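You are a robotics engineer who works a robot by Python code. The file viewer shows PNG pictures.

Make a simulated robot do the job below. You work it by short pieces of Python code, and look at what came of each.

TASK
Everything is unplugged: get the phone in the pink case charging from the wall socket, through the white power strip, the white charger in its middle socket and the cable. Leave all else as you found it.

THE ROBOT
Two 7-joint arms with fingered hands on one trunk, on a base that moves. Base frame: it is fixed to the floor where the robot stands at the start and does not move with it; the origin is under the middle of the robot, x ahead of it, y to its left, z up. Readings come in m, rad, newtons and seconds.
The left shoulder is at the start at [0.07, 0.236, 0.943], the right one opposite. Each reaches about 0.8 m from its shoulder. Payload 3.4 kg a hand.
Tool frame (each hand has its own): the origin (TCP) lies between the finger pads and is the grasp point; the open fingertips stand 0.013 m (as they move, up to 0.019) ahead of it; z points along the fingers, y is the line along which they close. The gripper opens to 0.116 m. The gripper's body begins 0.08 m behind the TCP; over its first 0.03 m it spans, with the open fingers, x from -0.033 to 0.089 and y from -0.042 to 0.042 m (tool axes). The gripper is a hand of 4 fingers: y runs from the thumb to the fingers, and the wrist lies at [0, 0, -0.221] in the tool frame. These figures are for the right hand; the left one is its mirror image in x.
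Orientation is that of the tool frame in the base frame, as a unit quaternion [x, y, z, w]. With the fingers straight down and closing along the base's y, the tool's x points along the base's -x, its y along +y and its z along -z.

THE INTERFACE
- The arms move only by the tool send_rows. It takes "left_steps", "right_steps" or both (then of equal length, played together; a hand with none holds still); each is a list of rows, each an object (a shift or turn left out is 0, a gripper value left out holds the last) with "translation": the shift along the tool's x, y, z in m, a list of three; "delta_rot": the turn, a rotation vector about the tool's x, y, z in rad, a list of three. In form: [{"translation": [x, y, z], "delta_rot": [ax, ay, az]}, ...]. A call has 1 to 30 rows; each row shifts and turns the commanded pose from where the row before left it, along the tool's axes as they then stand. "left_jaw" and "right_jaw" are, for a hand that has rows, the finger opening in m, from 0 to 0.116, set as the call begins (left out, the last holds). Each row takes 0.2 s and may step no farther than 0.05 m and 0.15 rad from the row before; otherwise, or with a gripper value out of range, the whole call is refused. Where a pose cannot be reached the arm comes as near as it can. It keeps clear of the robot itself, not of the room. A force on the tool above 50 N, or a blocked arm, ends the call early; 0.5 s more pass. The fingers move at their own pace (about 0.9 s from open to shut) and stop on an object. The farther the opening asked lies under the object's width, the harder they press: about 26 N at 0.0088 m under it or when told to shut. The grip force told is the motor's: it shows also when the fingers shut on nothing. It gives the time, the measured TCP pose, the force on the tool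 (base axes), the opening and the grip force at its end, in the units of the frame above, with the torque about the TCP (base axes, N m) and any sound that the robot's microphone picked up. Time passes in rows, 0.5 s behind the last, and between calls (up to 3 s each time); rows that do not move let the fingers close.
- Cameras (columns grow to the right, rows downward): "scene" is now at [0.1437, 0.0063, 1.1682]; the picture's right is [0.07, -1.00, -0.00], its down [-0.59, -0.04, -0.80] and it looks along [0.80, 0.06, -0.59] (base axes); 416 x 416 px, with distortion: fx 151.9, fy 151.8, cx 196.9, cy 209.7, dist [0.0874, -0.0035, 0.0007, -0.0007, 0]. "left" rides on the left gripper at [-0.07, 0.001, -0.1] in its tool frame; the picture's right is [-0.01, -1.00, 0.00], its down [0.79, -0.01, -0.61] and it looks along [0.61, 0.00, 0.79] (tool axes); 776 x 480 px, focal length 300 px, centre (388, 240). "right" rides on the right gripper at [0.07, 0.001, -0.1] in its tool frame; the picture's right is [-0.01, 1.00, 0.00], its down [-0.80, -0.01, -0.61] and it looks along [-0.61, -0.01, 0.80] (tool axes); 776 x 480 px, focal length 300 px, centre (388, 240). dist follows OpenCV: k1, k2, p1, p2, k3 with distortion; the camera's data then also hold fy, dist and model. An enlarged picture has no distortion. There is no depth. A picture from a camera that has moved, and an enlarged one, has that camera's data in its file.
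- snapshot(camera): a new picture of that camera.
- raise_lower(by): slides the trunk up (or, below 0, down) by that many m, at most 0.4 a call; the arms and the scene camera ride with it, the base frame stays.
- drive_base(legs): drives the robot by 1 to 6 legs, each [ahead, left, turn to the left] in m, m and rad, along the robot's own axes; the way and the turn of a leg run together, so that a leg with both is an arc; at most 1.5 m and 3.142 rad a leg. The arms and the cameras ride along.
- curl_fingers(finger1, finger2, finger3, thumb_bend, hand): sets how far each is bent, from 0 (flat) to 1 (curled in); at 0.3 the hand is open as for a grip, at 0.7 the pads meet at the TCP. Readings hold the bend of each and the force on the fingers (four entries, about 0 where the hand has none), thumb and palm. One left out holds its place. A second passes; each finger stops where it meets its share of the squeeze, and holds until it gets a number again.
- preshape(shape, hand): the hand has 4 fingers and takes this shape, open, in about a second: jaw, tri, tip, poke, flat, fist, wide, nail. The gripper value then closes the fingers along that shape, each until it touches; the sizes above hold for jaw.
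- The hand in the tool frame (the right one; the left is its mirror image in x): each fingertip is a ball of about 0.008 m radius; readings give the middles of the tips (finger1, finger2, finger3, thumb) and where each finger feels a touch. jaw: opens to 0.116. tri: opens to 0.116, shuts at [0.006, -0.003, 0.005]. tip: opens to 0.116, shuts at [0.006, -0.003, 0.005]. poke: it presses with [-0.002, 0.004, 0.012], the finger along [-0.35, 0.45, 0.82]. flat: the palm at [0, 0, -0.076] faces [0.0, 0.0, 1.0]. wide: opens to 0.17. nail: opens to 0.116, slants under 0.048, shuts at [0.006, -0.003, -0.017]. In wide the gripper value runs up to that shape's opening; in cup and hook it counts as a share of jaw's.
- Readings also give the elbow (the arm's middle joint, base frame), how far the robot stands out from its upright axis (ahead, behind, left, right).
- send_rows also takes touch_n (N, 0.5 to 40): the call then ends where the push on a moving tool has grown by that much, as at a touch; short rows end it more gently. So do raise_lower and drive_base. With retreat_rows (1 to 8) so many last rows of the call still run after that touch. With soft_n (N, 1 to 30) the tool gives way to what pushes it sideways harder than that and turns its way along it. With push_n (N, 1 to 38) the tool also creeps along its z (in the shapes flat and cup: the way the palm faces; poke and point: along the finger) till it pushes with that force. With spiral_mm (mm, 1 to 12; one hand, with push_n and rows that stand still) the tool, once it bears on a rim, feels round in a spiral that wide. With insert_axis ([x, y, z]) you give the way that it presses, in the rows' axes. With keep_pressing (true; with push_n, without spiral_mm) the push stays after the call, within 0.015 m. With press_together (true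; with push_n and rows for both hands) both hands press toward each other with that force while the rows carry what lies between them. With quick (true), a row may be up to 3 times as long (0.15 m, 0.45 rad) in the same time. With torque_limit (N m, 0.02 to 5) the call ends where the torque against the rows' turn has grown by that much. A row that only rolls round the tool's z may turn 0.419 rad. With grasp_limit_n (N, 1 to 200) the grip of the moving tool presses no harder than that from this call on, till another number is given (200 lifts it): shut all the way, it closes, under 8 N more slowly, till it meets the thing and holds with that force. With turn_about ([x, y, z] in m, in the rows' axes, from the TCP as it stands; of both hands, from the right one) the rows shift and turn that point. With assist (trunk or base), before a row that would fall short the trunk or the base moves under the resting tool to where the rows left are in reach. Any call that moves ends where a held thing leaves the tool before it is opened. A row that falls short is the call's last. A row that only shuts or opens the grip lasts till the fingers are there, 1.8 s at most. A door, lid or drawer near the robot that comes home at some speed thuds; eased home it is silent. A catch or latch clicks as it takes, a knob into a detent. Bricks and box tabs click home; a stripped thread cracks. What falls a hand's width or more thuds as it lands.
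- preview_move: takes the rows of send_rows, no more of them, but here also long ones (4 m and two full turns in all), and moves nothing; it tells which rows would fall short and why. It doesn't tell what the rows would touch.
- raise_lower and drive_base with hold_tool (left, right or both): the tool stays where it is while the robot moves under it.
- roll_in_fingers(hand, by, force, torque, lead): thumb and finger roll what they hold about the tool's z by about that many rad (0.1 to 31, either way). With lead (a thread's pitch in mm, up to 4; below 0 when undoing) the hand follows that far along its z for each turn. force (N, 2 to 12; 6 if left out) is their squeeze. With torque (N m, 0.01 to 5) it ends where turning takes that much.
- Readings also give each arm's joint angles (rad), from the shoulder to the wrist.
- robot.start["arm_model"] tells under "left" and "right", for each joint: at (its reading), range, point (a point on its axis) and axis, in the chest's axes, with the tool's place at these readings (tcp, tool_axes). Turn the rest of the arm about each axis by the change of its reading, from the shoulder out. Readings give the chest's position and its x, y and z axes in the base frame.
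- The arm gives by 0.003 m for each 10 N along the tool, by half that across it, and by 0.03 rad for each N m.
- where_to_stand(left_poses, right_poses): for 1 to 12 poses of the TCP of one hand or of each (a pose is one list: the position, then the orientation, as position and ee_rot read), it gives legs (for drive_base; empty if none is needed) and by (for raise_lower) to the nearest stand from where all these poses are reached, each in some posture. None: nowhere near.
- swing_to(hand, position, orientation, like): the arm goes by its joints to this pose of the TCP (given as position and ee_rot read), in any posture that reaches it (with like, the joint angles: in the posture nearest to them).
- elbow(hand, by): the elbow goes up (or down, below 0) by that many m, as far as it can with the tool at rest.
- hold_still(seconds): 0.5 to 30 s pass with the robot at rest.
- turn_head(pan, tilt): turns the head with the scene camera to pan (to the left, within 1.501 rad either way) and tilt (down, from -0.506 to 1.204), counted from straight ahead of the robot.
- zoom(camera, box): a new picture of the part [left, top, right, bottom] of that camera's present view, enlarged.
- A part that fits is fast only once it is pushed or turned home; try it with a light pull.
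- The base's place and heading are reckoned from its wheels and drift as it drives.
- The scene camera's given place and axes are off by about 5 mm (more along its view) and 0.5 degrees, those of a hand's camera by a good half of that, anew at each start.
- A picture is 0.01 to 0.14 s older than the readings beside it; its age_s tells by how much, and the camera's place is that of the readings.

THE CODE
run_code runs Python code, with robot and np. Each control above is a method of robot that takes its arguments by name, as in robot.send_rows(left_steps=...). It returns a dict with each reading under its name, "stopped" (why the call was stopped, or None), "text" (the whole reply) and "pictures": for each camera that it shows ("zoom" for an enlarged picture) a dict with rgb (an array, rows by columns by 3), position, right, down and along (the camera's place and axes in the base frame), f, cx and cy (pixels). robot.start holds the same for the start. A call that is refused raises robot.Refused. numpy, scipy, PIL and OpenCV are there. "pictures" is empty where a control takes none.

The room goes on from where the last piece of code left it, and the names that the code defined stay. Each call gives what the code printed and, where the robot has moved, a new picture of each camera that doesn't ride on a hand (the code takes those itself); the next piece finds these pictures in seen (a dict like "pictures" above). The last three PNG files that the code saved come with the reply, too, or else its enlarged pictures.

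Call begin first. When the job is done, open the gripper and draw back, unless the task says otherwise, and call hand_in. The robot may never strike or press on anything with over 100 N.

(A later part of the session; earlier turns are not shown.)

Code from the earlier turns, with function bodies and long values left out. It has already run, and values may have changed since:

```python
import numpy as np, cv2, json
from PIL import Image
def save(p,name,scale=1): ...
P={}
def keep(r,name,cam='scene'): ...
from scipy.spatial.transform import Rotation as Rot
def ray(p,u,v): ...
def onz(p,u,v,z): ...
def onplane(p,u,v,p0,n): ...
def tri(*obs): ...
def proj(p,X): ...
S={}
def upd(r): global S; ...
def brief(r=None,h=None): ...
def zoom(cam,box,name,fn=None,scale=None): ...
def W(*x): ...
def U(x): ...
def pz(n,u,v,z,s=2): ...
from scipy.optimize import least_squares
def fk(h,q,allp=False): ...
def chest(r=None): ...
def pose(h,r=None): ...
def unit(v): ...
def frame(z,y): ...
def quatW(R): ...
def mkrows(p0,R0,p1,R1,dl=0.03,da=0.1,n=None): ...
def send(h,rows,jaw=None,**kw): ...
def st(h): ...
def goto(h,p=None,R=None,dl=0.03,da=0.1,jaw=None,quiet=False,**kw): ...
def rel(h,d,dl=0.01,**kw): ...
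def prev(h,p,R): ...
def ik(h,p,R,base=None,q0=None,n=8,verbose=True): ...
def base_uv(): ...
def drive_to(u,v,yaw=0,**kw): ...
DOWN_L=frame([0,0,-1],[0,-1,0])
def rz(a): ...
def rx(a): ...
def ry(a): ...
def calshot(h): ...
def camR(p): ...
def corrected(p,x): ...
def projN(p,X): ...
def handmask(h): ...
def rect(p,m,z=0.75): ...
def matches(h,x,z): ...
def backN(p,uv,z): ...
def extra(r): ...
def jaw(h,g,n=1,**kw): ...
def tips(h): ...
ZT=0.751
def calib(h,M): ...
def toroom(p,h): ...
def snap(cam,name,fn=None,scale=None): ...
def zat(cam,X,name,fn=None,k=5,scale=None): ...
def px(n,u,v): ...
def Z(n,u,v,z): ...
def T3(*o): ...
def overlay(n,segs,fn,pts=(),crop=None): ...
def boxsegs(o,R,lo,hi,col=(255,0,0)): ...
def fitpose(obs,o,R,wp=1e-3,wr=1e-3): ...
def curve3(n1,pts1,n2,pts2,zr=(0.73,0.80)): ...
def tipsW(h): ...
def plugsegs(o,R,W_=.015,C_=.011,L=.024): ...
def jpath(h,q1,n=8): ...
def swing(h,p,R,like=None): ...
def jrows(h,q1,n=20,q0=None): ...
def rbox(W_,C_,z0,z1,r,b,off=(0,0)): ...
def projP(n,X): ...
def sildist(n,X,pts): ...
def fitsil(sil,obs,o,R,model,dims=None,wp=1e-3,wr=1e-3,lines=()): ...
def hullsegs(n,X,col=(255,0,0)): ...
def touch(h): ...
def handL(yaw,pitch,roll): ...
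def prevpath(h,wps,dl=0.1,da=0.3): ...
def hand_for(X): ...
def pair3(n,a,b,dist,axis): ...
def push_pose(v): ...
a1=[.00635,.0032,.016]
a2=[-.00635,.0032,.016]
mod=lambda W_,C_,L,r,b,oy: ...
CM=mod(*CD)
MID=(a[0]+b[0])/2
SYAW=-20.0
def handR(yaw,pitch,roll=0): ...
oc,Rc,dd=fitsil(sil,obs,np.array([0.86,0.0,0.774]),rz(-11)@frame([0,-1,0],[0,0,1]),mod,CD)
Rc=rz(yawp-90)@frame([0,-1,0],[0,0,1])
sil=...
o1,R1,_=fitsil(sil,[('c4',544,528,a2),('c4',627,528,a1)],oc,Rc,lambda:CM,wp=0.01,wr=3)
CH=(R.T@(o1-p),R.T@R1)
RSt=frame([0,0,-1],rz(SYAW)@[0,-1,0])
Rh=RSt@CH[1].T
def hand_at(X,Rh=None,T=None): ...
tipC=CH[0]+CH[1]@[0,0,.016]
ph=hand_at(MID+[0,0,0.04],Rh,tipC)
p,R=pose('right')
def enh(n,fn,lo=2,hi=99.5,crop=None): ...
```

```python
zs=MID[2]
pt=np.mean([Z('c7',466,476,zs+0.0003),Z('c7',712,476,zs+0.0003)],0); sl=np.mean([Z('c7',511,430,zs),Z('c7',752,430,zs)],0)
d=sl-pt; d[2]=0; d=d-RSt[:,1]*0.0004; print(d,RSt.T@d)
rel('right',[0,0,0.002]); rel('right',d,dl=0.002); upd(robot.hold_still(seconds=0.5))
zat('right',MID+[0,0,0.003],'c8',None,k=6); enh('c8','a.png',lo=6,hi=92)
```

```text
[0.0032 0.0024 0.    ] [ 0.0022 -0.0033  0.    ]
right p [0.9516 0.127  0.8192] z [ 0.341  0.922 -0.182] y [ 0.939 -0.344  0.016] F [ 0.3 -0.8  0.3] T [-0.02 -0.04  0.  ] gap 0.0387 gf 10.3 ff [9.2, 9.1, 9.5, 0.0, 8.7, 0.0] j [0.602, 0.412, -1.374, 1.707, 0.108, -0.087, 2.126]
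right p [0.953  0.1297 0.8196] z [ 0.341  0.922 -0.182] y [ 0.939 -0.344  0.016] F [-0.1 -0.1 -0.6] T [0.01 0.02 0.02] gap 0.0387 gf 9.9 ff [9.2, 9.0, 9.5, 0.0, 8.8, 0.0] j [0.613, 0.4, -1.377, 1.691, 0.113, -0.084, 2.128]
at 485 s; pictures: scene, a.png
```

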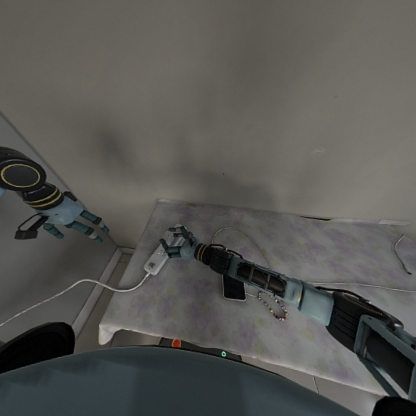

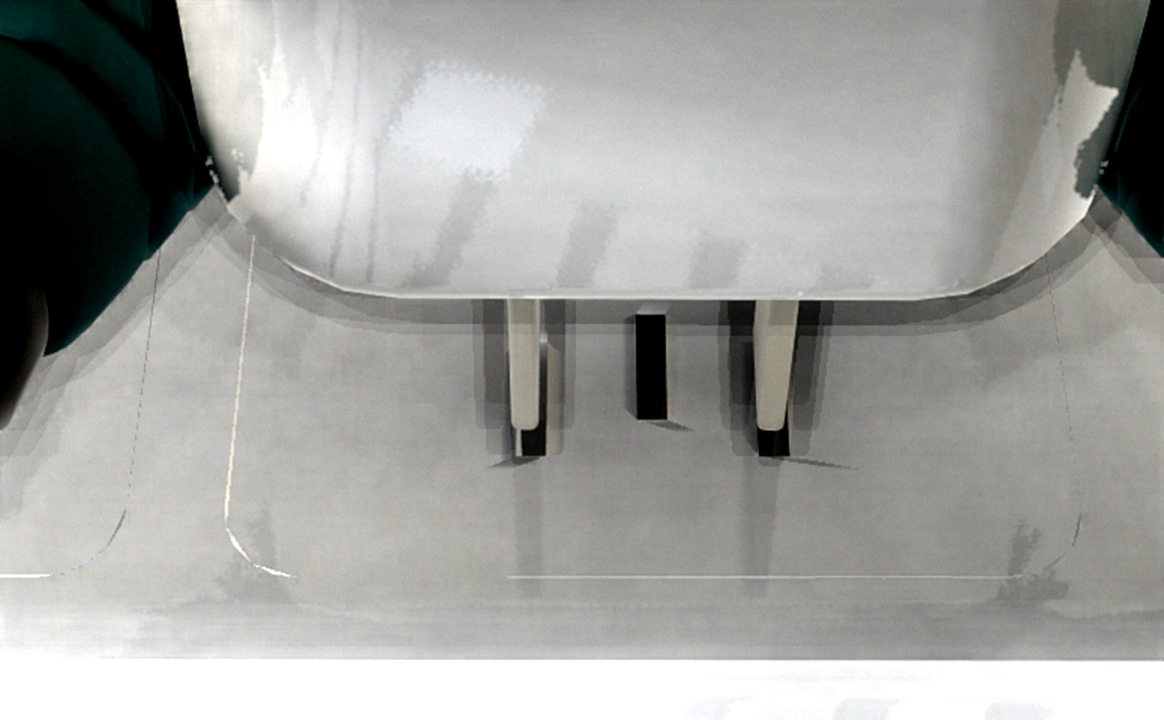

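```python
rel('right',RSt[:,0]*0.00025-RSt[:,1]*0.0003); z0=0.8173
rel('right',[0,0,-0.016],dl=0.0007,touch_n=5); print('depth',z0-pose('right')[0][2]); touch('right')
zat('right',MID+[0,0,0.003],'c8','a.png',k=4);
```

```text
right p [0.9539 0.1315 0.82  ] z [ 0.341  0.922 -0.182] y [ 0.939 -0.344  0.016] F [ 0.   0.8 -0.2] T [-0.    0.01  0.  ] gap 0.0383 gf 10.1 ff [8.3, 9.2, 10.0, 0.0, 7.5, 0.0] j [0.613, 0.398, -1.377, 1.691, 0.113, -0.087, 2.126]
STOPPED: stopped in row 10 (right hand): the force on the tool changed by as much as was asked; the commanded pose now lies on the row's line, as far along as the tool got
  >> stopped in row 10 (right hand): the force on the tool changed by as much as was asked; the commanded pose now lies on the row's line, as far along as the tool got
right p [0.9555 0.1307 0.817 ] z [ 0.341  0.922 -0.182] y [ 0.939 -0.344  0.016] F [-0.2  1.2  1.5] T [ 0.01  0.   -0.01] gap 0.0381 gf 9.6 ff [8.4, 9.4, 9.5, 0.1, 8.6, 0.0] j [0.611, 0.396, -1.377, 1.682, 0.115, -0.079, 2.122]
depth 0.000300000000000078
['right_touch: [[0.0193, 0.0218, 0.0035], [-0.0182, 0.02, 0.0034], [-0.0178, -0.0215, 0.004], [0.0182, -0.0214, 0.0051]]']
at 488 s; pictures: scene, a.png
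```

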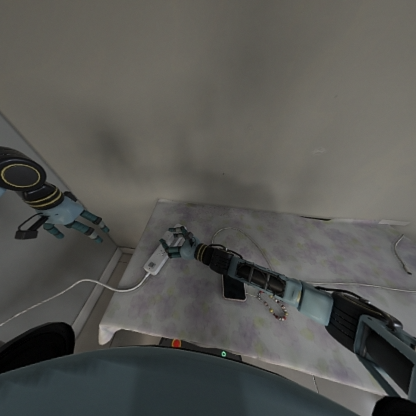

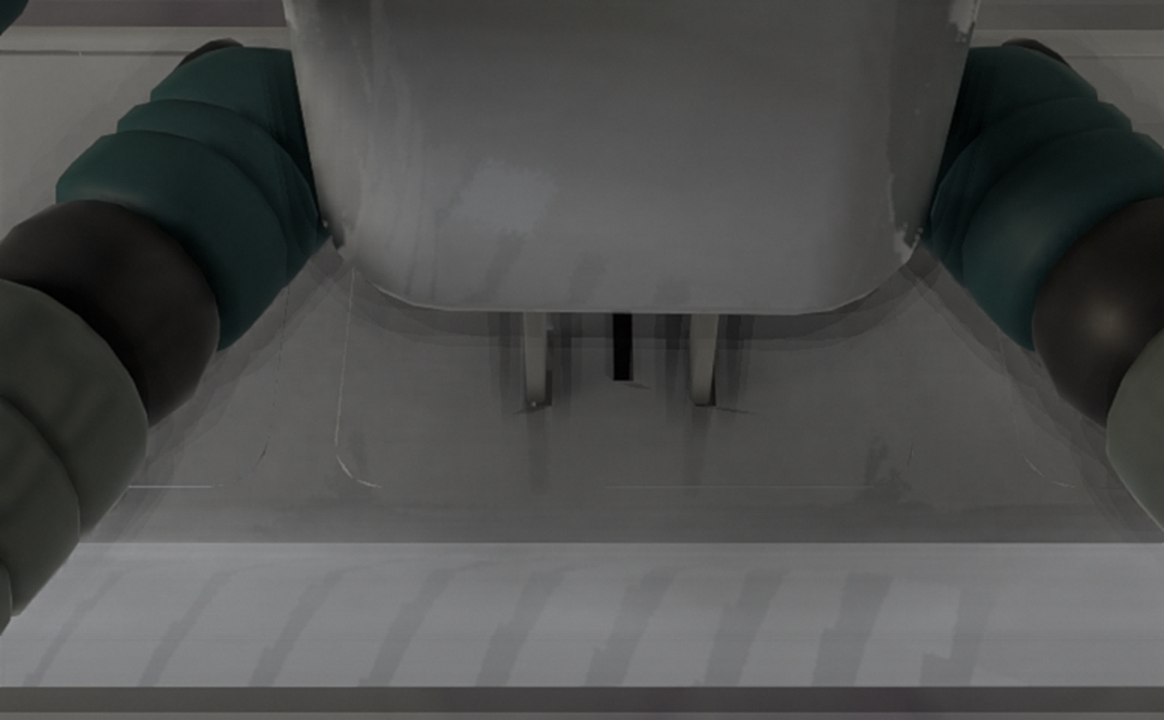

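```python
rel('right',RSt[:,0]*0.0004+[0,0,0.0003])
p,R=pose('right')
r=send('right',[{}]*5,push_n=12,spiral_mm=1.5,insert_axis=(R.T@[0,0,-1]).tolist()); st('right'); print('depth',z0-pose('right')[0][2]); touch('right')
zat('right',MID+[0,0,0.003],'c8','a.png',k=4);
```

```text
right p [0.9554 0.1306 0.8169] z [ 0.341  0.922 -0.182] y [ 0.939 -0.344  0.016] F [0.2 1.1 3.4] T [0.01 0.05 0.01] gap 0.0381 gf 9.8 ff [8.4, 9.1, 9.4, 0.0, 8.6, 0.0] j [0.609, 0.396, -1.377, 1.681, 0.115, -0.079, 2.122]
STOPPED: stopped in row 5 (right hand): it sank and bears again, or is held from two sides; the commanded pose is now the measured one
  >> the right tool went since the first touch: [0.0001, 0.0032, -0.0106] | stopped in row 5 (right hand): it sank and bears again, or is held from two sides; the commanded pose is now the measured one
right p [0.9554 0.1348 0.8057] z [ 0.338  0.922 -0.188] y [ 0.941 -0.338  0.032] F [-0.5  1.8  3.3] T [ 0.05  0.02 -0.01] gap 0.0354 gf 10.4 ff [7.6, 2.7, 1.5, 0.0, 10.2, 0.0] j [0.599, 0.375, -1.379, 1.639, 0.122, -0.058, 2.084]
depth 0.011600000000000055
['right_touch: [[0.0191, 0.0197, 0.0046], [-0.0125, 0.0157, 0.0032], [-0.0207, -0.017, 0.0035], [0.0193, -0.0231, 0.0035]]']
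at 500 s; pictures: scene, a.png
```

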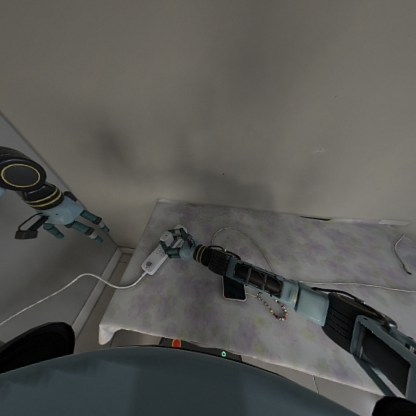

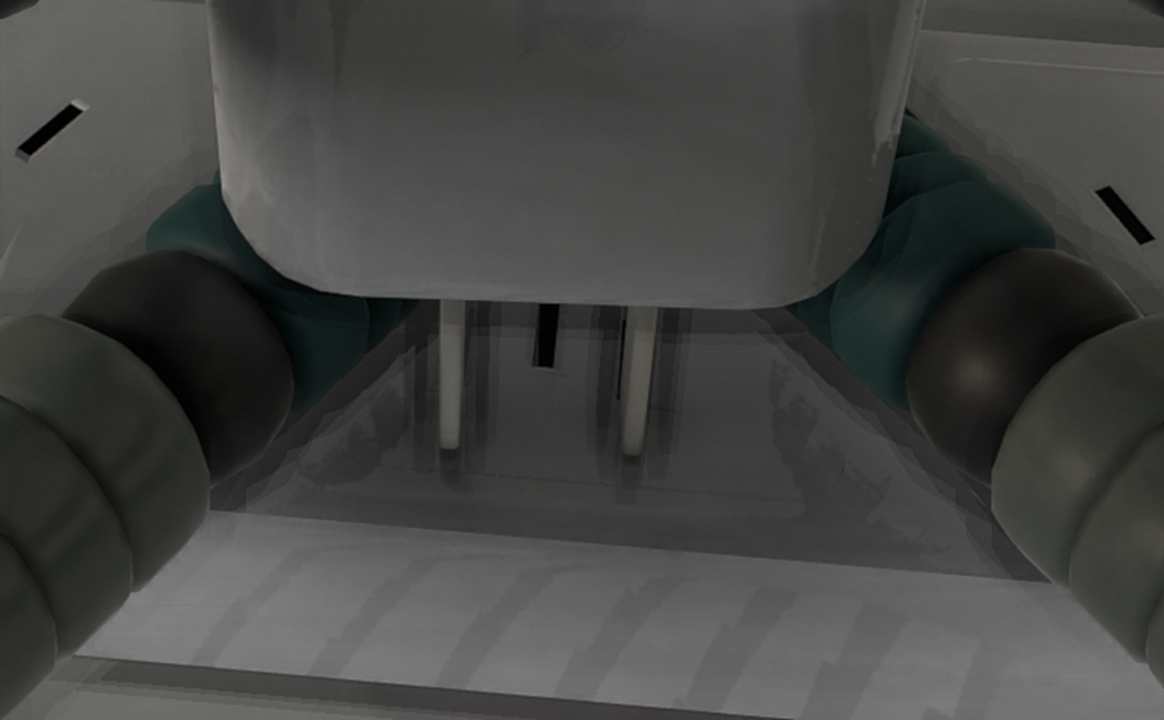

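```python
tips('right'); zat('right',pose('right')[0],'c8','a.png',k=1.8); zat('scene',MID,'c6','b.png',k=4);
```

```text
right jaw gap 0.0354 bend [0.59, 0.63, 0.64, 0.56] [[0.0195, 0.0256, 0.0037], [-0.0197, 0.0185, 0.0036], [-0.0191, -0.0169, 0.0034], [0.0192, -0.0272, 0.0032]]
at 500 s; pictures: a.png, b.png
```

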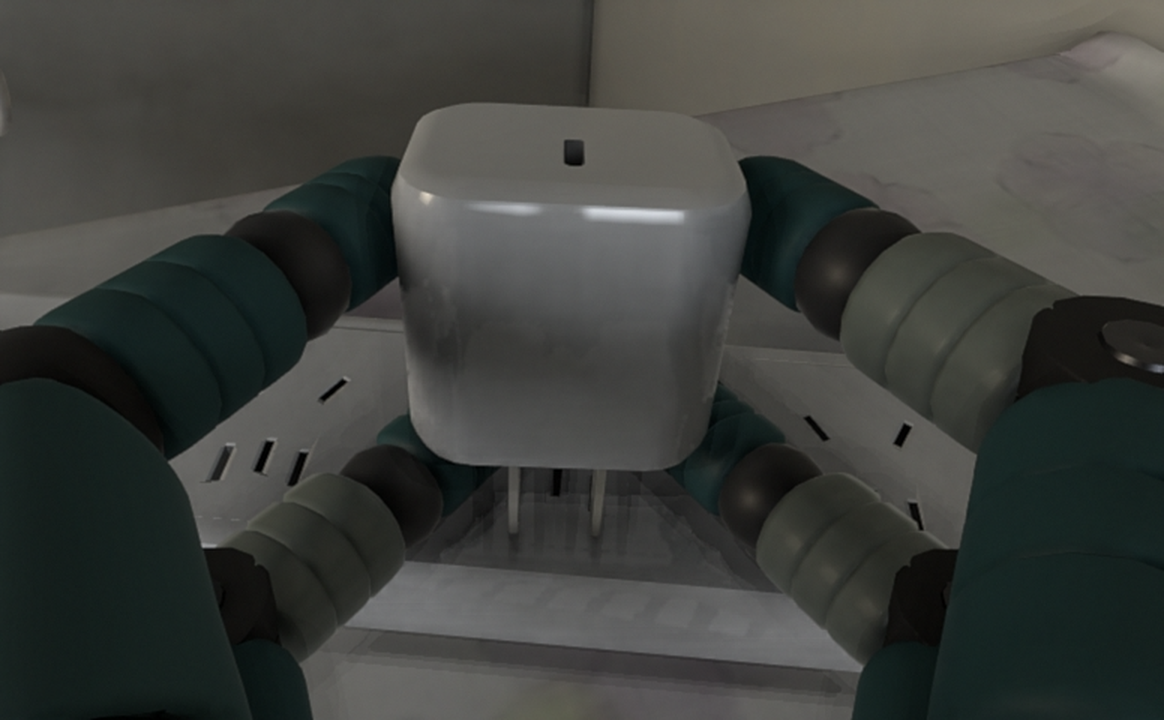

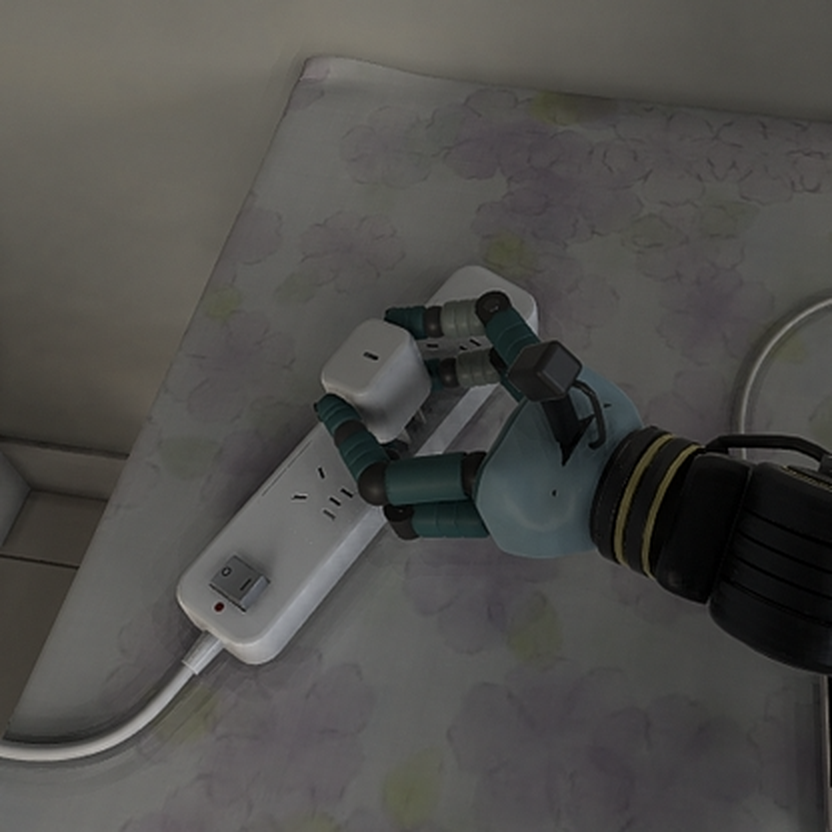

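```python
rel('right',[0,0,0.05],dl=0.006); tips('right'); touch('right')
goto('right',[0.87,0.03,0.84],handR(78,60),dl=0.012,da=0.06); tips('right'); touch('right')
zat('right',pose('right')[0],'c8','a.png',k=1.8); zat('scene',pose('right')[0],'c6','b.png',k=5);
```

```text
right p [0.9563 0.1344 0.856 ] z [ 0.341  0.921 -0.187] y [ 0.94  -0.341  0.033] F [ 0.4 -0.  -0.3] T [ 0.03  0.01 -0.02] gap 0.0357 gf 6.7 ff [6.2, 0.8, 0.4, 0.1, 7.0, 0.0] j [0.688, 0.417, -1.384, 1.787, 0.195, -0.182, 2.101]
right jaw gap 0.0357 bend [0.58, 0.61, 0.62, 0.56] [[0.0188, 0.026, 0.0046], [-0.0184, 0.021, 0.0033], [-0.019, -0.0201, 0.0048], [0.0193, -0.0261, 0.0043]]
['right_touch: [[0.0188, 0.0214, 0.0036], [-0.0127, 0.0158, 0.0045], [-0.0111, -0.0196, 0.0026], [0.0184, -0.0216, 0.0039]]']
right p [0.8681 0.0298 0.8394] z [ 0.102  0.491 -0.865] y [ 0.979 -0.206 -0.001] F [ 0.2  0.9 -0.8] T [-0.02 -0.01  0.  ] gap 0.036 gf 7.1 ff [5.9, 1.1, 0.8, 0.0, 6.6, 0.0] j [1.377, 0.508, -1.738, 2.185, 1.065, -0.969, 2.002]
   err [-0.0019 -0.0002 -0.0006] [0.002 0.001 0.002]
right jaw gap 0.036 bend [0.58, 0.62, 0.64, 0.56] [[0.0188, 0.026, 0.0046], [-0.0184, 0.021, 0.0033], [-0.0189, -0.0187, 0.0021], [0.0193, -0.0261, 0.0043]]
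['right_touch: [[0.0188, 0.0216, 0.0038], [-0.0128, 0.0175, 0.0036], [-0.0112, -0.0189, -0.0005], [0.0192, -0.0223, 0.0037]]']
at 506 s; pictures: scene, a.png, b.png
```

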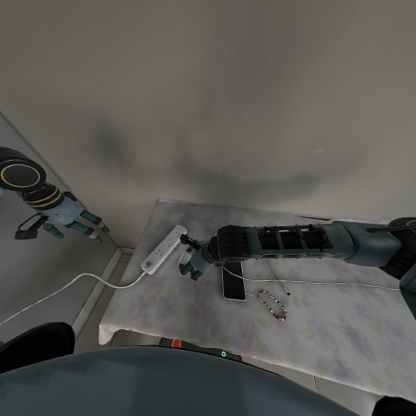

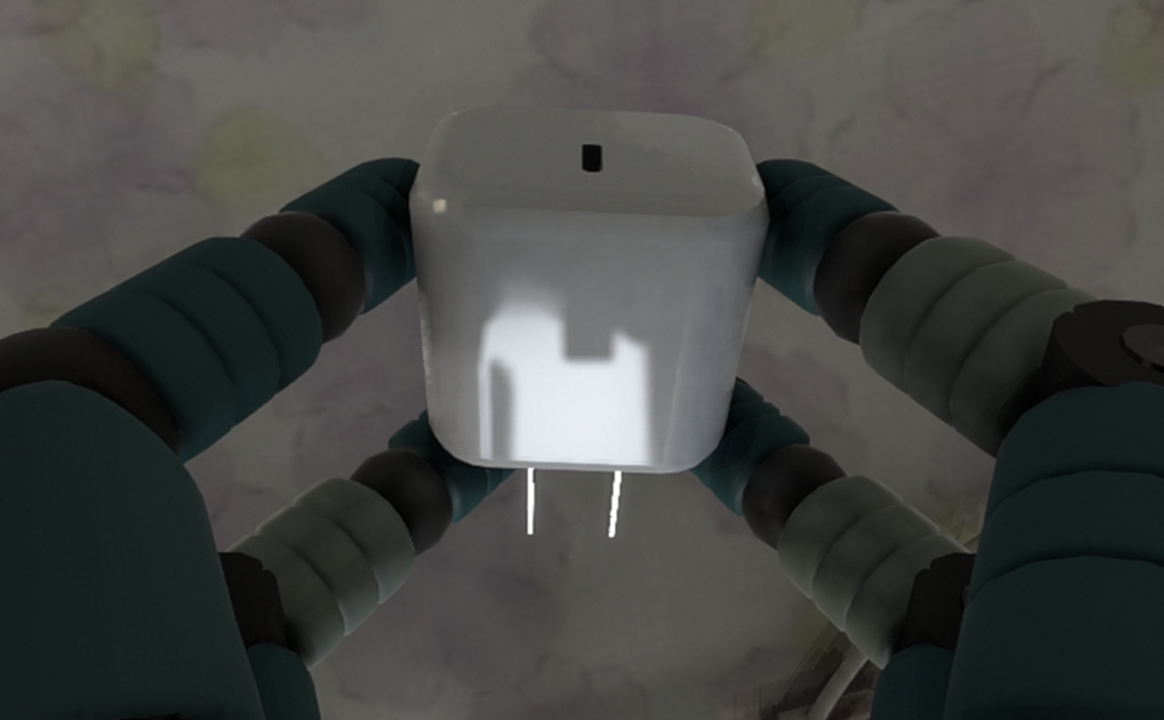

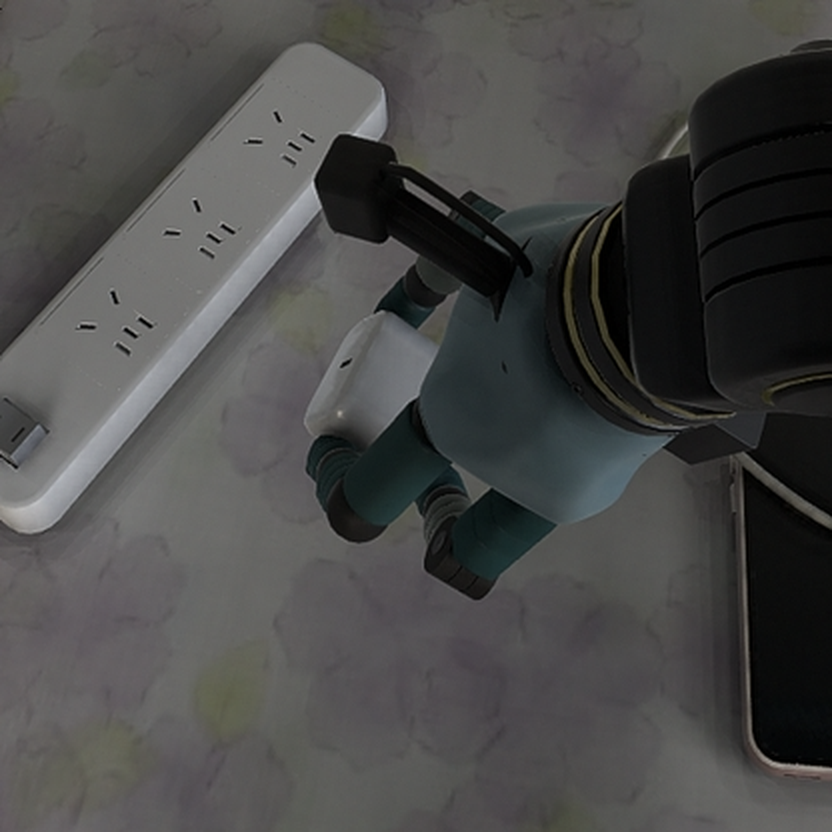

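```python
p,R=pose('right')
sil={'c8':[(490,107),(650,112),(445,116),(412,190),(420,300),(430,420),(445,452),(480,466),(650,473),(700,462),(725,425),(750,310),(769,215),(757,165),(725,125)]}
o1,R1,_=fitsil(sil,[('c8',530,534,a2),('c8',611,536,a1)],p+R@CH[0],R@CH[1],lambda:CM,wp=0.01,wr=0.01)
CH=(R.T@(o1-p),R.T@R1); print(CH,[(R1.T@(t-o1)).round(4) for t in tipsW('right')])
Rflat=rz(-12)@frame([0,-1,0],[0,0,1]); Rh=Rflat@CH[1].T; print(Rh.round(2))
ph=np.array([0.858,-0.002,ZT+0.023])-Rh@CH[0]; print(ph,[ (ph+Rh@np.array(t))[2] for t in S['right_fingertips']])
goto('right',ph+[0,0,0.03],Rh,dl=0.01,da=0.06)
rel('right',[0,0,-0.036],dl=0.0012,touch_n=2); touch('right')
zat('right',pose('right')[0],'c8','a.png',k=1.8);
```

```text
res [ 0.5  2.7 -0.6  0.1 -0.6 -2.7 -1.   0.2  2.3 -2.  -1.5  0.3  0.2 -1.6
  0.8 -0.5 -1.5  1.6 -1.8]
sd(2px) [0.0001 0.0001 0.0004 0.0137 0.0064 0.017 ]
(array([-0.0088, -0.0011, -0.0073]), array([[-0.0609,  0.0456, -0.9971],
       [ 0.9978,  0.0278, -0.0596],
       [ 0.025 , -0.9986, -0.0472]])) [array([ 0.0256, -0.0099, -0.0297]), array([ 0.0229, -0.0104,  0.0077]), array([-0.0167, -0.0103,  0.0107]), array([-0.0264, -0.011 , -0.0271])]
[[ 0.15  0.99  0.03]
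 [ 0.99 -0.15  0.04]
 [ 0.05  0.03 -1.  ]]
[0.8606 0.0069 0.7672] [np.float64(0.764148562974265), np.float64(0.7636109302865739), np.float64(0.7636832027990611), np.float64(0.7630231552778126)]
right p [0.8616 0.0082 0.7991] z [ 0.039  0.038 -0.999] y [ 0.988 -0.151  0.033] F [ 0.1  0.6 -1.8] T [-0.01 -0.    0.  ] gap 0.0361 gf 7.1 ff [6.9, 1.1, 0.5, 0.1, 7.2, 0.0] j [1.457, 0.194, -1.815, 1.927, 1.319, -1.332, 1.941]
   err [0.001  0.0013 0.0019] [-0.003 -0.004 -0.002]
STOPPED: stopped in row 29 (right hand): the force on the tool changed by as much as was asked; the commanded pose now lies on the row's line, as far along as the tool got
  >> stopped in row 29 (right hand): the force on the tool changed by as much as was asked; the commanded pose now lies on the row's line, as far along as the tool got
right p [0.8626 0.0041 0.7662] z [ 0.039  0.035 -0.999] y [ 0.988 -0.151  0.033] F [1.2 0.  0. ] T [ 0.03 -0.   -0.05] gap 0.0359 gf 7.8 ff [6.8, 1.3, 0.3, 0.1, 7.6, 0.1] j [1.417, 0.182, -1.881, 1.883, 1.265, -1.272, 1.936]
['right_touch: [[0.0191, 0.0225, 0.0042], [-0.013, 0.0171, 0.0044], [-0.011, -0.0162, 0.0022], [0.0187, -0.0214, 0.0042]]']
at 515 s; pictures: scene, a.png
```

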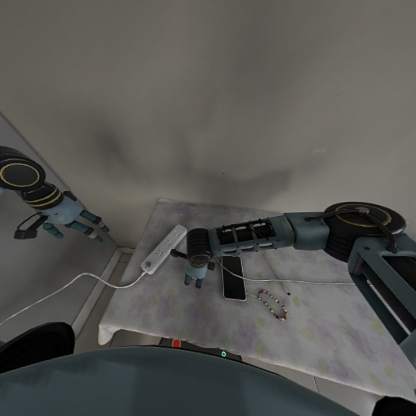

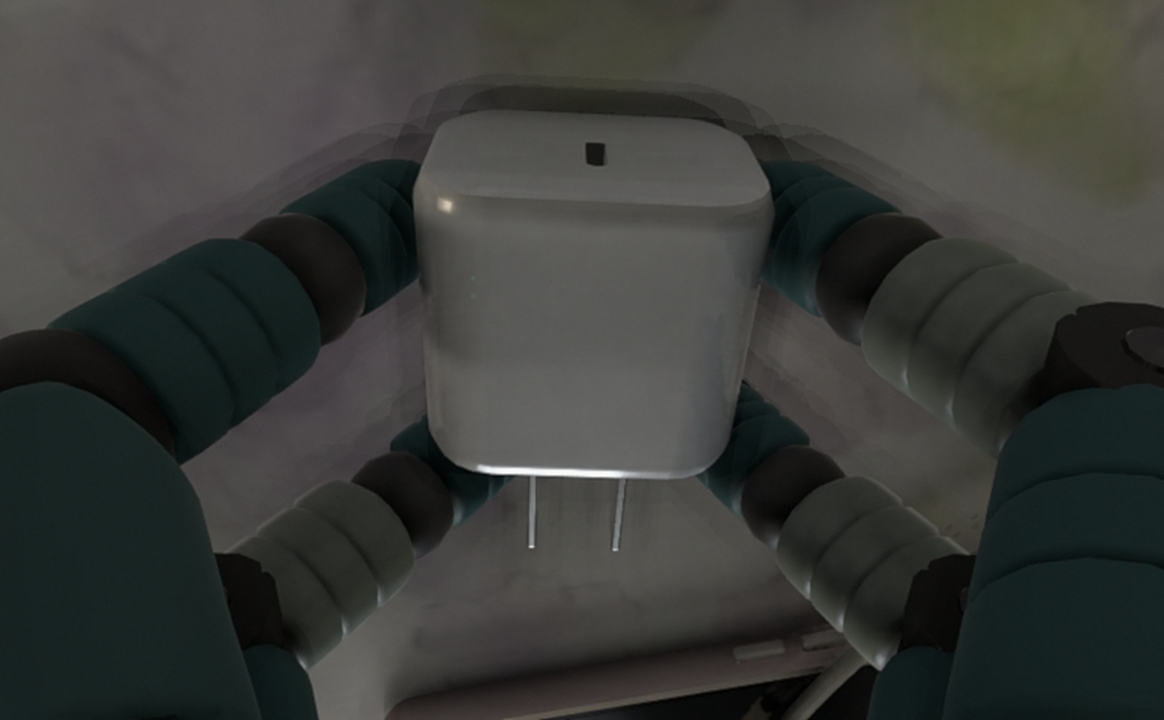

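```python
jaw('right',0.06,5); p,R=pose('right')
Rr=handR(81,96)
goto('right',p+[0,0.015,0.006],Rr,dl=0.004); upd(robot.hold_still(seconds=0.5))
zat('right',[0.862,0.012,0.77],'c4','a.png',k=2.5);
```

```text
right p [0.8616 0.0202 0.7724] z [-0.021 -0.099 -0.995] y [ 0.988 -0.156 -0.005] F [ 0.1 -0.3 -1.1] T [-0.01 -0.    0.01] gap 0.0597 gf 0.0 ff [0.0, 0.1, 0.0, 0.0, 0.0, 0.0] j [1.414, 0.03, -1.848, 1.7, 1.407, -1.408, 1.878]
   err [-0.0009  0.001   0.0001] [0.004 0.005 0.   ]
at 519 s; pictures: scene, a.png
```

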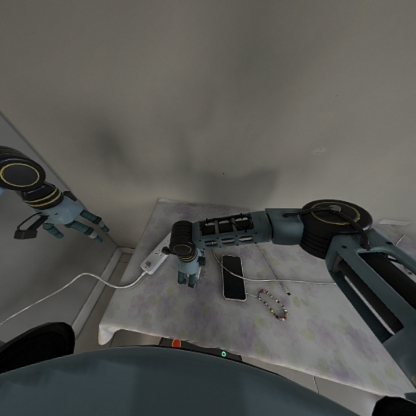

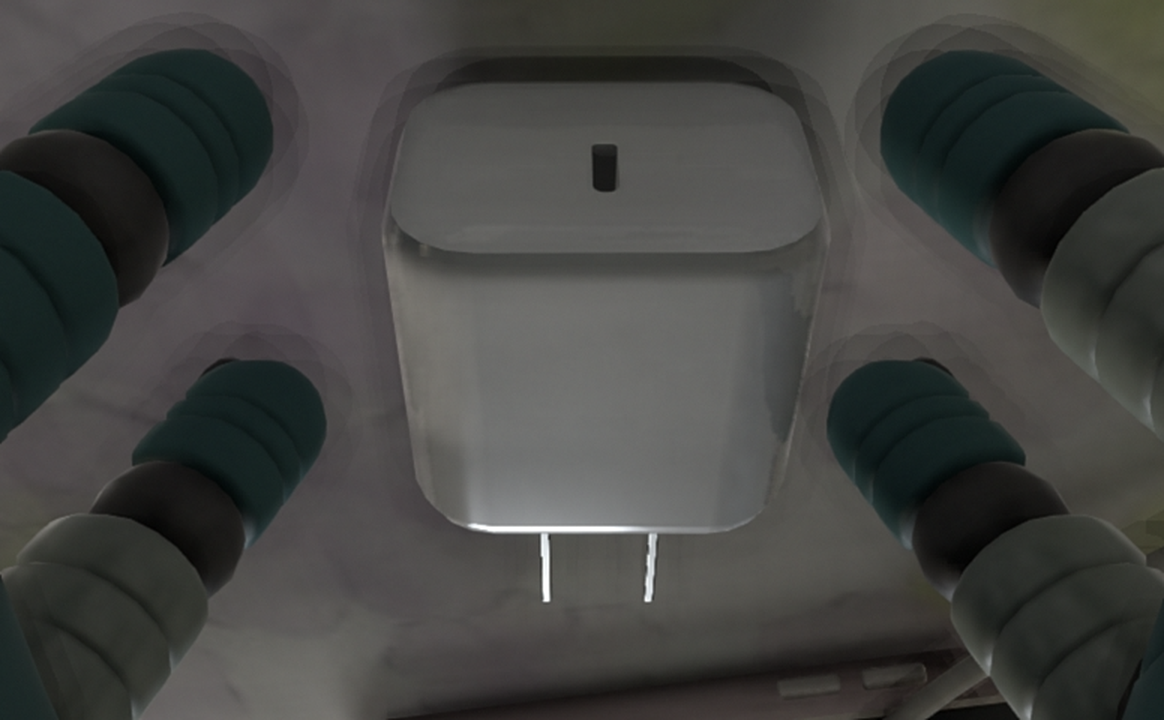

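```python
def fitflat(sil,obs,o,R,M):
    def f(x):
        o2=o+[x[0],x[1],0]; R2=rz(x[2])@R; X=o2+M@R2.T; out=[]
        for n,pts in sil.items(): out+=list(sildist(n,X,pts))
        for n,u,v,m in obs: out+=list(projP(n,o2+R2@np.array(m))-[u,v])
        return np.array(out)
    s=least_squares(f,np.zeros(3),x_scale=[.001,.001,1]); print('res',s.fun.round(1))
    return o+[s.x[0],s.x[1],0],rz(s.x[2])@R
sil={'c4':[(480,82),(730,82),(415,108),(384,225),(400,360),(417,480),(440,517),(480,532),(700,533),(750,520),(772,490),(800,370),(831,240),(800,108)]}
oc,Rc=fitflat(sil,[('c4',546,601,a2),('c4',648,601,a1)],np.array([0.858,0,ZT+0.023]),Rflat,CM)
yawp=np.degrees(np.arctan2(-Rc[1,2],-Rc[0,2])); print(oc,yawp,[(Rc.T@(t-oc)).round(4) for t in tipsW('right')])
Rr=handR(yawp,96); Fpt=oc+Rc@[0,0,-0.0098]; Fpt[2]=ZT+0.0195; pg=Fpt-Rr@[-0.019,0,0.0045]
goto('right',pg,Rr,dl=0.002); print([(Rc.T@(t-oc)).round(4) for t in tipsW('right')])
jaw('right',0.0,9,grasp_limit_n=6); tips('right'); touch('right')
jaw('right',0.0,4,grasp_limit_n=18); st('right'); tips('right'); touch('right')
zat('right',[0.862,0.012,0.77],'c4','a.png',k=2.5);
```

```text
res [  1.2   1.8  -0.6  -2.6  -1.2  -1.9  -1.   -0.9  -1.4  -3.7  -7.1  -5.1
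  -0.7   6.4  -1.4 -11.1  -1.5 -10.9]
[ 0.8613 -0.0044  0.774 ] 80.69634789012123 [array([ 0.0336, -0.0082, -0.0437]), array([ 0.0345, -0.0041, -0.0048]), array([-0.0404, -0.0044, -0.005 ]), array([-0.0419, -0.0083, -0.0419])]
right p [0.8681 0.025  0.7728] z [-0.021 -0.108 -0.994] y [ 0.988 -0.156 -0.004] F [-0.3  0.8  0.5] T [0.04 0.01 0.  ] gap 0.0597 gf 0.0 ff [0.1, 0.0, 0.0, 0.1, 0.1, 0.1] j [1.412, 0.007, -1.843, 1.658, 1.415, -1.419, 1.859]
   err [ 0.002   0.0006 -0.0002] [-0.004  0.004  0.006]
[array([ 0.0394, -0.0081, -0.0495]), array([ 0.0402, -0.0035, -0.0107]), array([-0.0347, -0.004 , -0.0108]), array([-0.0361, -0.0083, -0.0477])]
right jaw gap 0.0173 bend [0.65, 0.58, 0.55, 0.74] [[0.0195, 0.015, 0.0037], [-0.019, 0.0256, 0.004], [-0.0188, -0.0286, 0.0043], [0.0191, -0.0035, 0.0017]]
['right_touch: [[0.0131, 0.0119, 0.0038], [-0.0196, 0.0201, 0.0037], [-0.0178, -0.0242, 0.004], -]']
right p [0.8683 0.025  0.7727] z [-0.021 -0.108 -0.994] y [ 0.988 -0.156 -0.004] F [-0.4  0.1 -0.7] T [0.02 0.01 0.02] gap 0.0173 gf 12.5 ff [0.0, 11.0, 11.8, 0.0, 0.0, 0.0] j [1.412, 0.007, -1.843, 1.658, 1.414, -1.419, 1.859]
right jaw gap 0.0173 bend [0.7, 0.58, 0.56, 0.78] [[0.0188, 0.0101, 0.0016], [-0.019, 0.0256, 0.004], [-0.0194, -0.0285, 0.0047], [0.0185, -0.0016, 0.0018]]
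['right_touch: [-, [-0.0189, 0.0215, 0.0037], [-0.018, -0.0229, 0.0052], -]']
at 524 s; pictures: scene, a.png
```

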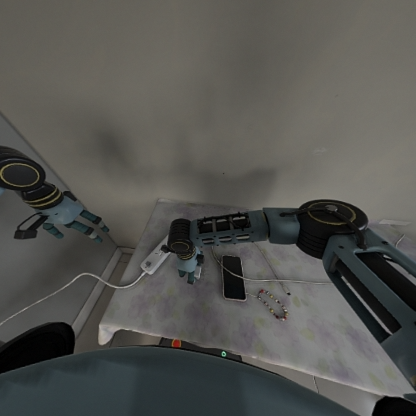

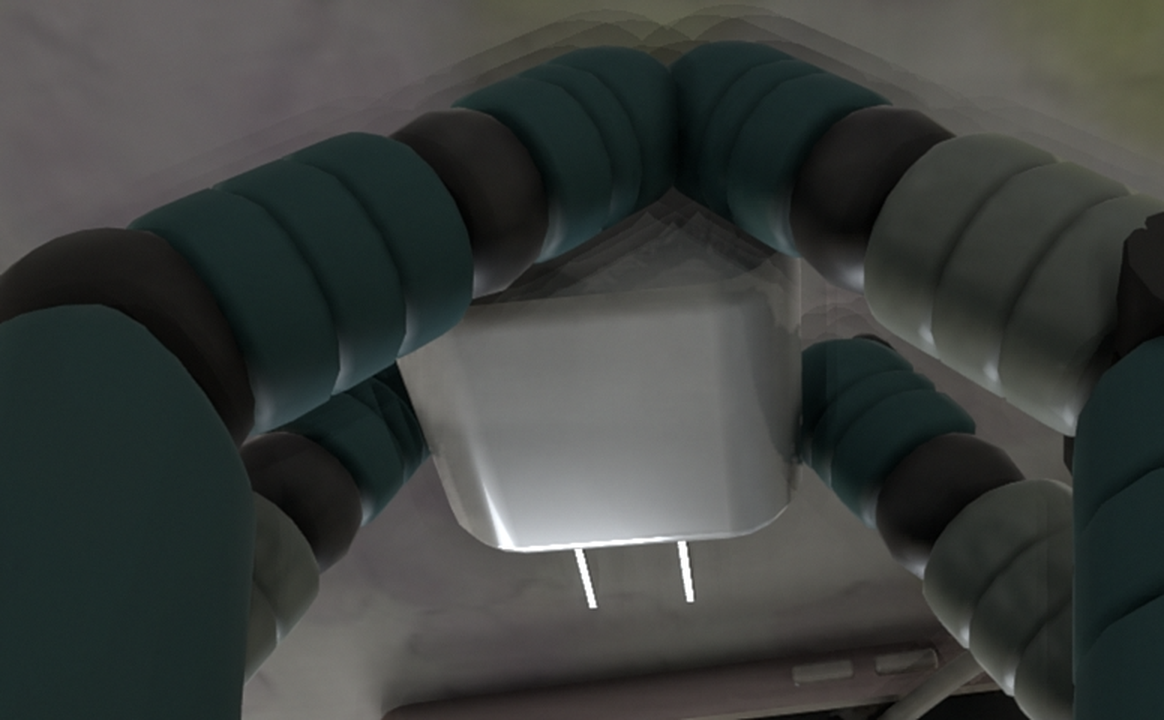

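```python
jaw('right',0.058,5); upd(robot.hold_still(seconds=0.5)); st('right')
zat('right',[0.862,0.012,0.77],'c4','a.png',k=2.5);
```

```text
right p [0.8683 0.025  0.7728] z [-0.021 -0.108 -0.994] y [ 0.988 -0.156 -0.004] F [ 0.7 -0.6 -0.4] T [-0.01 -0.   -0.03] gap 0.0584 gf 0.1 ff [0.0, 0.1, 0.0, 0.1, 0.0, 0.1] j [1.414, 0.007, -1.843, 1.658, 1.415, -1.419, 1.859]
at 526 s; pictures: scene, a.png
```

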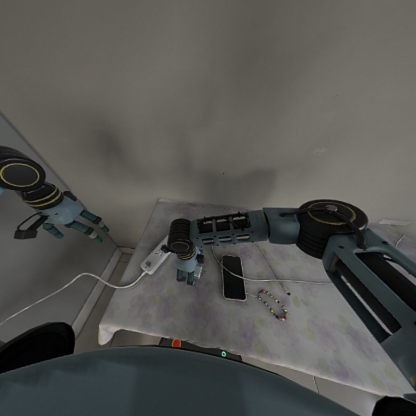

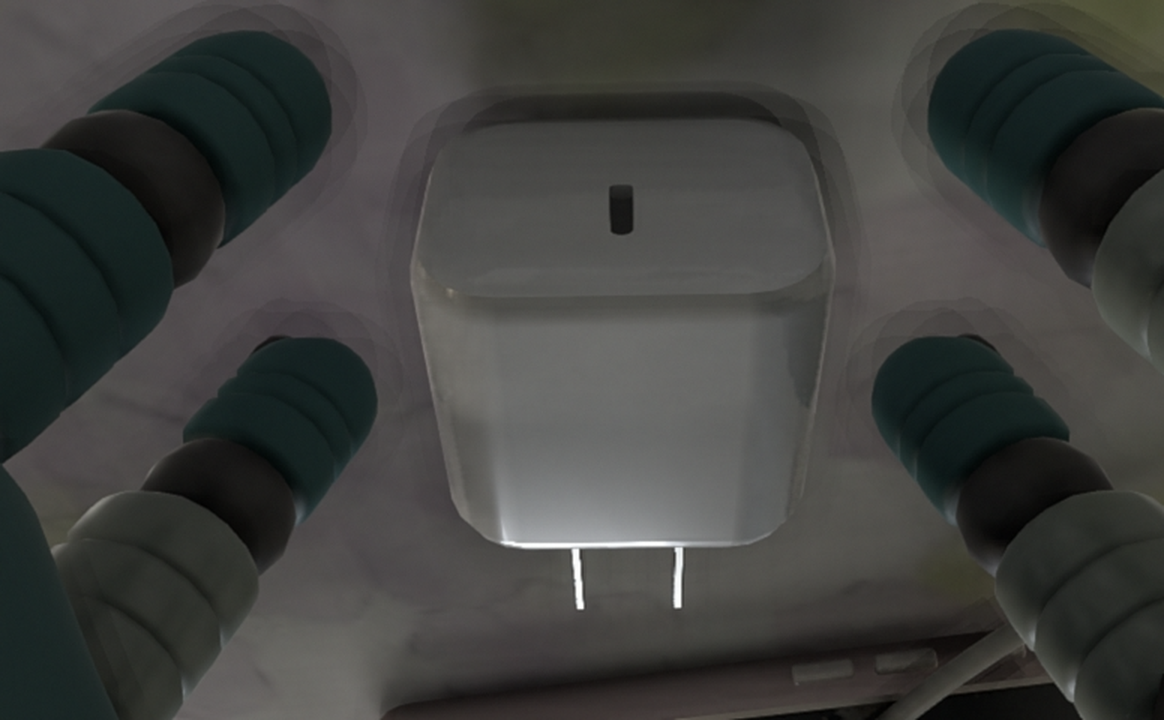

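```python
p,R=pose('right'); rel('right',-Rc[:,2]*0.0018)
jaw('right',0.0,9,grasp_limit_n=6); tips('right'); touch('right')
jaw('right',0.0,4,grasp_limit_n=20); st('right'); tips('right'); touch('right')
zat('right',[0.862,0.012,0.77],'c4','a.png',k=2.5);
```

```text
right p [0.8671 0.0254 0.7738] z [-0.021 -0.108 -0.994] y [ 0.988 -0.156 -0.004] F [ 0.1  0.1 -0.2] T [0.03 0.01 0.03] gap 0.0584 gf 0.0 ff [0.0, 0.1, 0.0, 0.1, 0.0, 0.0] j [1.412, 0.002, -1.841, 1.655, 1.415, -1.421, 1.859]
right jaw gap 0.0098 bend [0.7, 0.56, 0.57, 0.7] [[0.0188, 0.006, 0.004], [-0.0188, 0.0279, 0.0052], [-0.0195, -0.0269, 0.0045], [0.0198, -0.0038, 0.0038]]
['right_touch: [-, [-0.0187, 0.0228, 0.0054], [-0.0188, -0.021, 0.0051], -]']
right p [0.8671 0.0255 0.7737] z [-0.021 -0.108 -0.994] y [ 0.988 -0.156 -0.004] F [ 0.9 -0.8 -0.8] T [ 0.   -0.01  0.  ] gap 0.0103 gf 20.1 ff [0.0, 17.9, 17.8, 0.0, 0.1, 0.1] j [1.412, 0.002, -1.841, 1.655, 1.415, -1.421, 1.859]
right jaw gap 0.0103 bend [0.71, 0.57, 0.58, 0.7] [[0.0188, 0.006, 0.004], [-0.0187, 0.0269, 0.0031], [-0.0189, -0.0262, 0.0041], [0.0189, -0.004, 0.0031]]
['right_touch: [-, [-0.0191, 0.0221, 0.0041], [-0.0185, -0.0219, 0.0042], -]']
at 535 s; pictures: scene, a.png
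```

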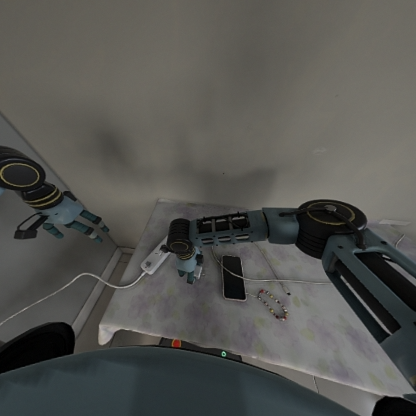

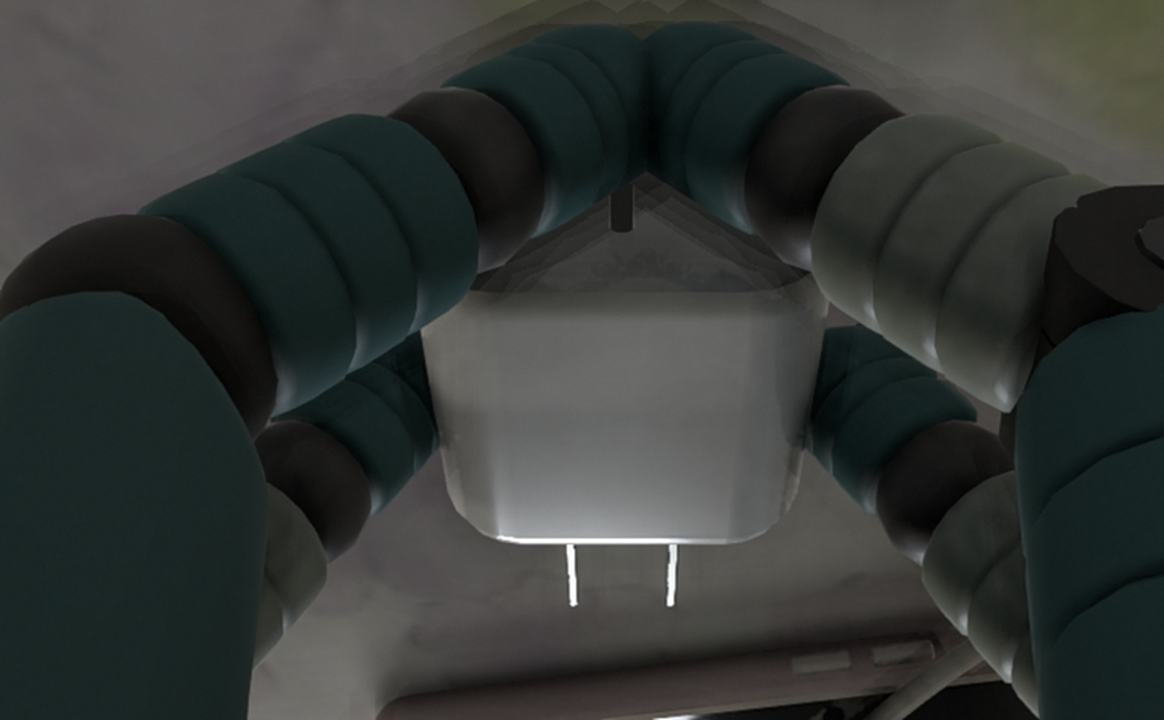

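```python
p,R=pose('right'); CH=(R.T@(oc-Rc[:,2]*0.0003-p),R.T@Rc)
rel('right',[0,0,0.08],dl=0.01)
goto('right',[0.93,0.03,0.88],handR(80,6),dl=0.015,da=0.08); tips('right'); touch('right')
zat('right',pose('right')[0]+[0,0,-0.012],'c8','a.png',k=2.5)
goto('left',[0.86,0.19,0.86],rz(-25)@DOWN_L,jaw=0.085); upd(robot.hold_still(seconds=0.5))
snap('left','m0','b.png');
```

```text
right p [0.8681 0.0266 0.8549] z [-0.021 -0.108 -0.994] y [ 0.988 -0.156 -0.004] F [-0.1 -0.5 -0.4] T [-0.01 -0.    0.03] gap 0.0103 gf 20.1 ff [0.1, 17.8, 17.9, 0.1, 0.1, 0.1] j [1.538, 0.031, -1.703, 1.738, 1.548, -1.546, 1.876]
right p [0.9275 0.0289 0.8793] z [ 0.177  0.978 -0.109] y [ 0.984 -0.178  0.002] F [-0.6  0.4 -0.7] T [ 0.03 -0.    0.  ] gap 0.0103 gf 20.3 ff [0.0, 17.7, 17.7, 0.0, 0.1, 0.0] j [1.3, 0.757, -2.035, 1.983, 1.112, 0.38, 1.539]
   err [-0.0025 -0.0011 -0.0007] [-0.005 -0.001 -0.004]
right jaw gap 0.0103 bend [0.71, 0.57, 0.58, 0.7] [[0.0188, 0.006, 0.004], [-0.0187, 0.0269, 0.0031], [-0.0189, -0.0262, 0.0041], [0.0189, -0.004, 0.0031]]
['right_touch: [-, [-0.0193, 0.0213, 0.0038], [-0.0194, -0.0215, 0.0035], -]']
left p [0.8596 0.1908 0.8605] z [-0.004  0.002 -1.   ] y [-0.423 -0.906 -0.001] F [0.2 0.1 0.1] T [-0.04  0.   -0.02] gap 0.0833 gf 0.0 ff [0.0, 0.1, 0.1, 0.0, 0.1, 0.0] j [1.196, 1.29, -1.37, 2.443, 1.382, -1.55, -0.871]
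   err [-0.0004  0.0008  0.0005] [0.002 0.004 0.   ]
at 548 s; pictures: scene, a.png, b.png
```

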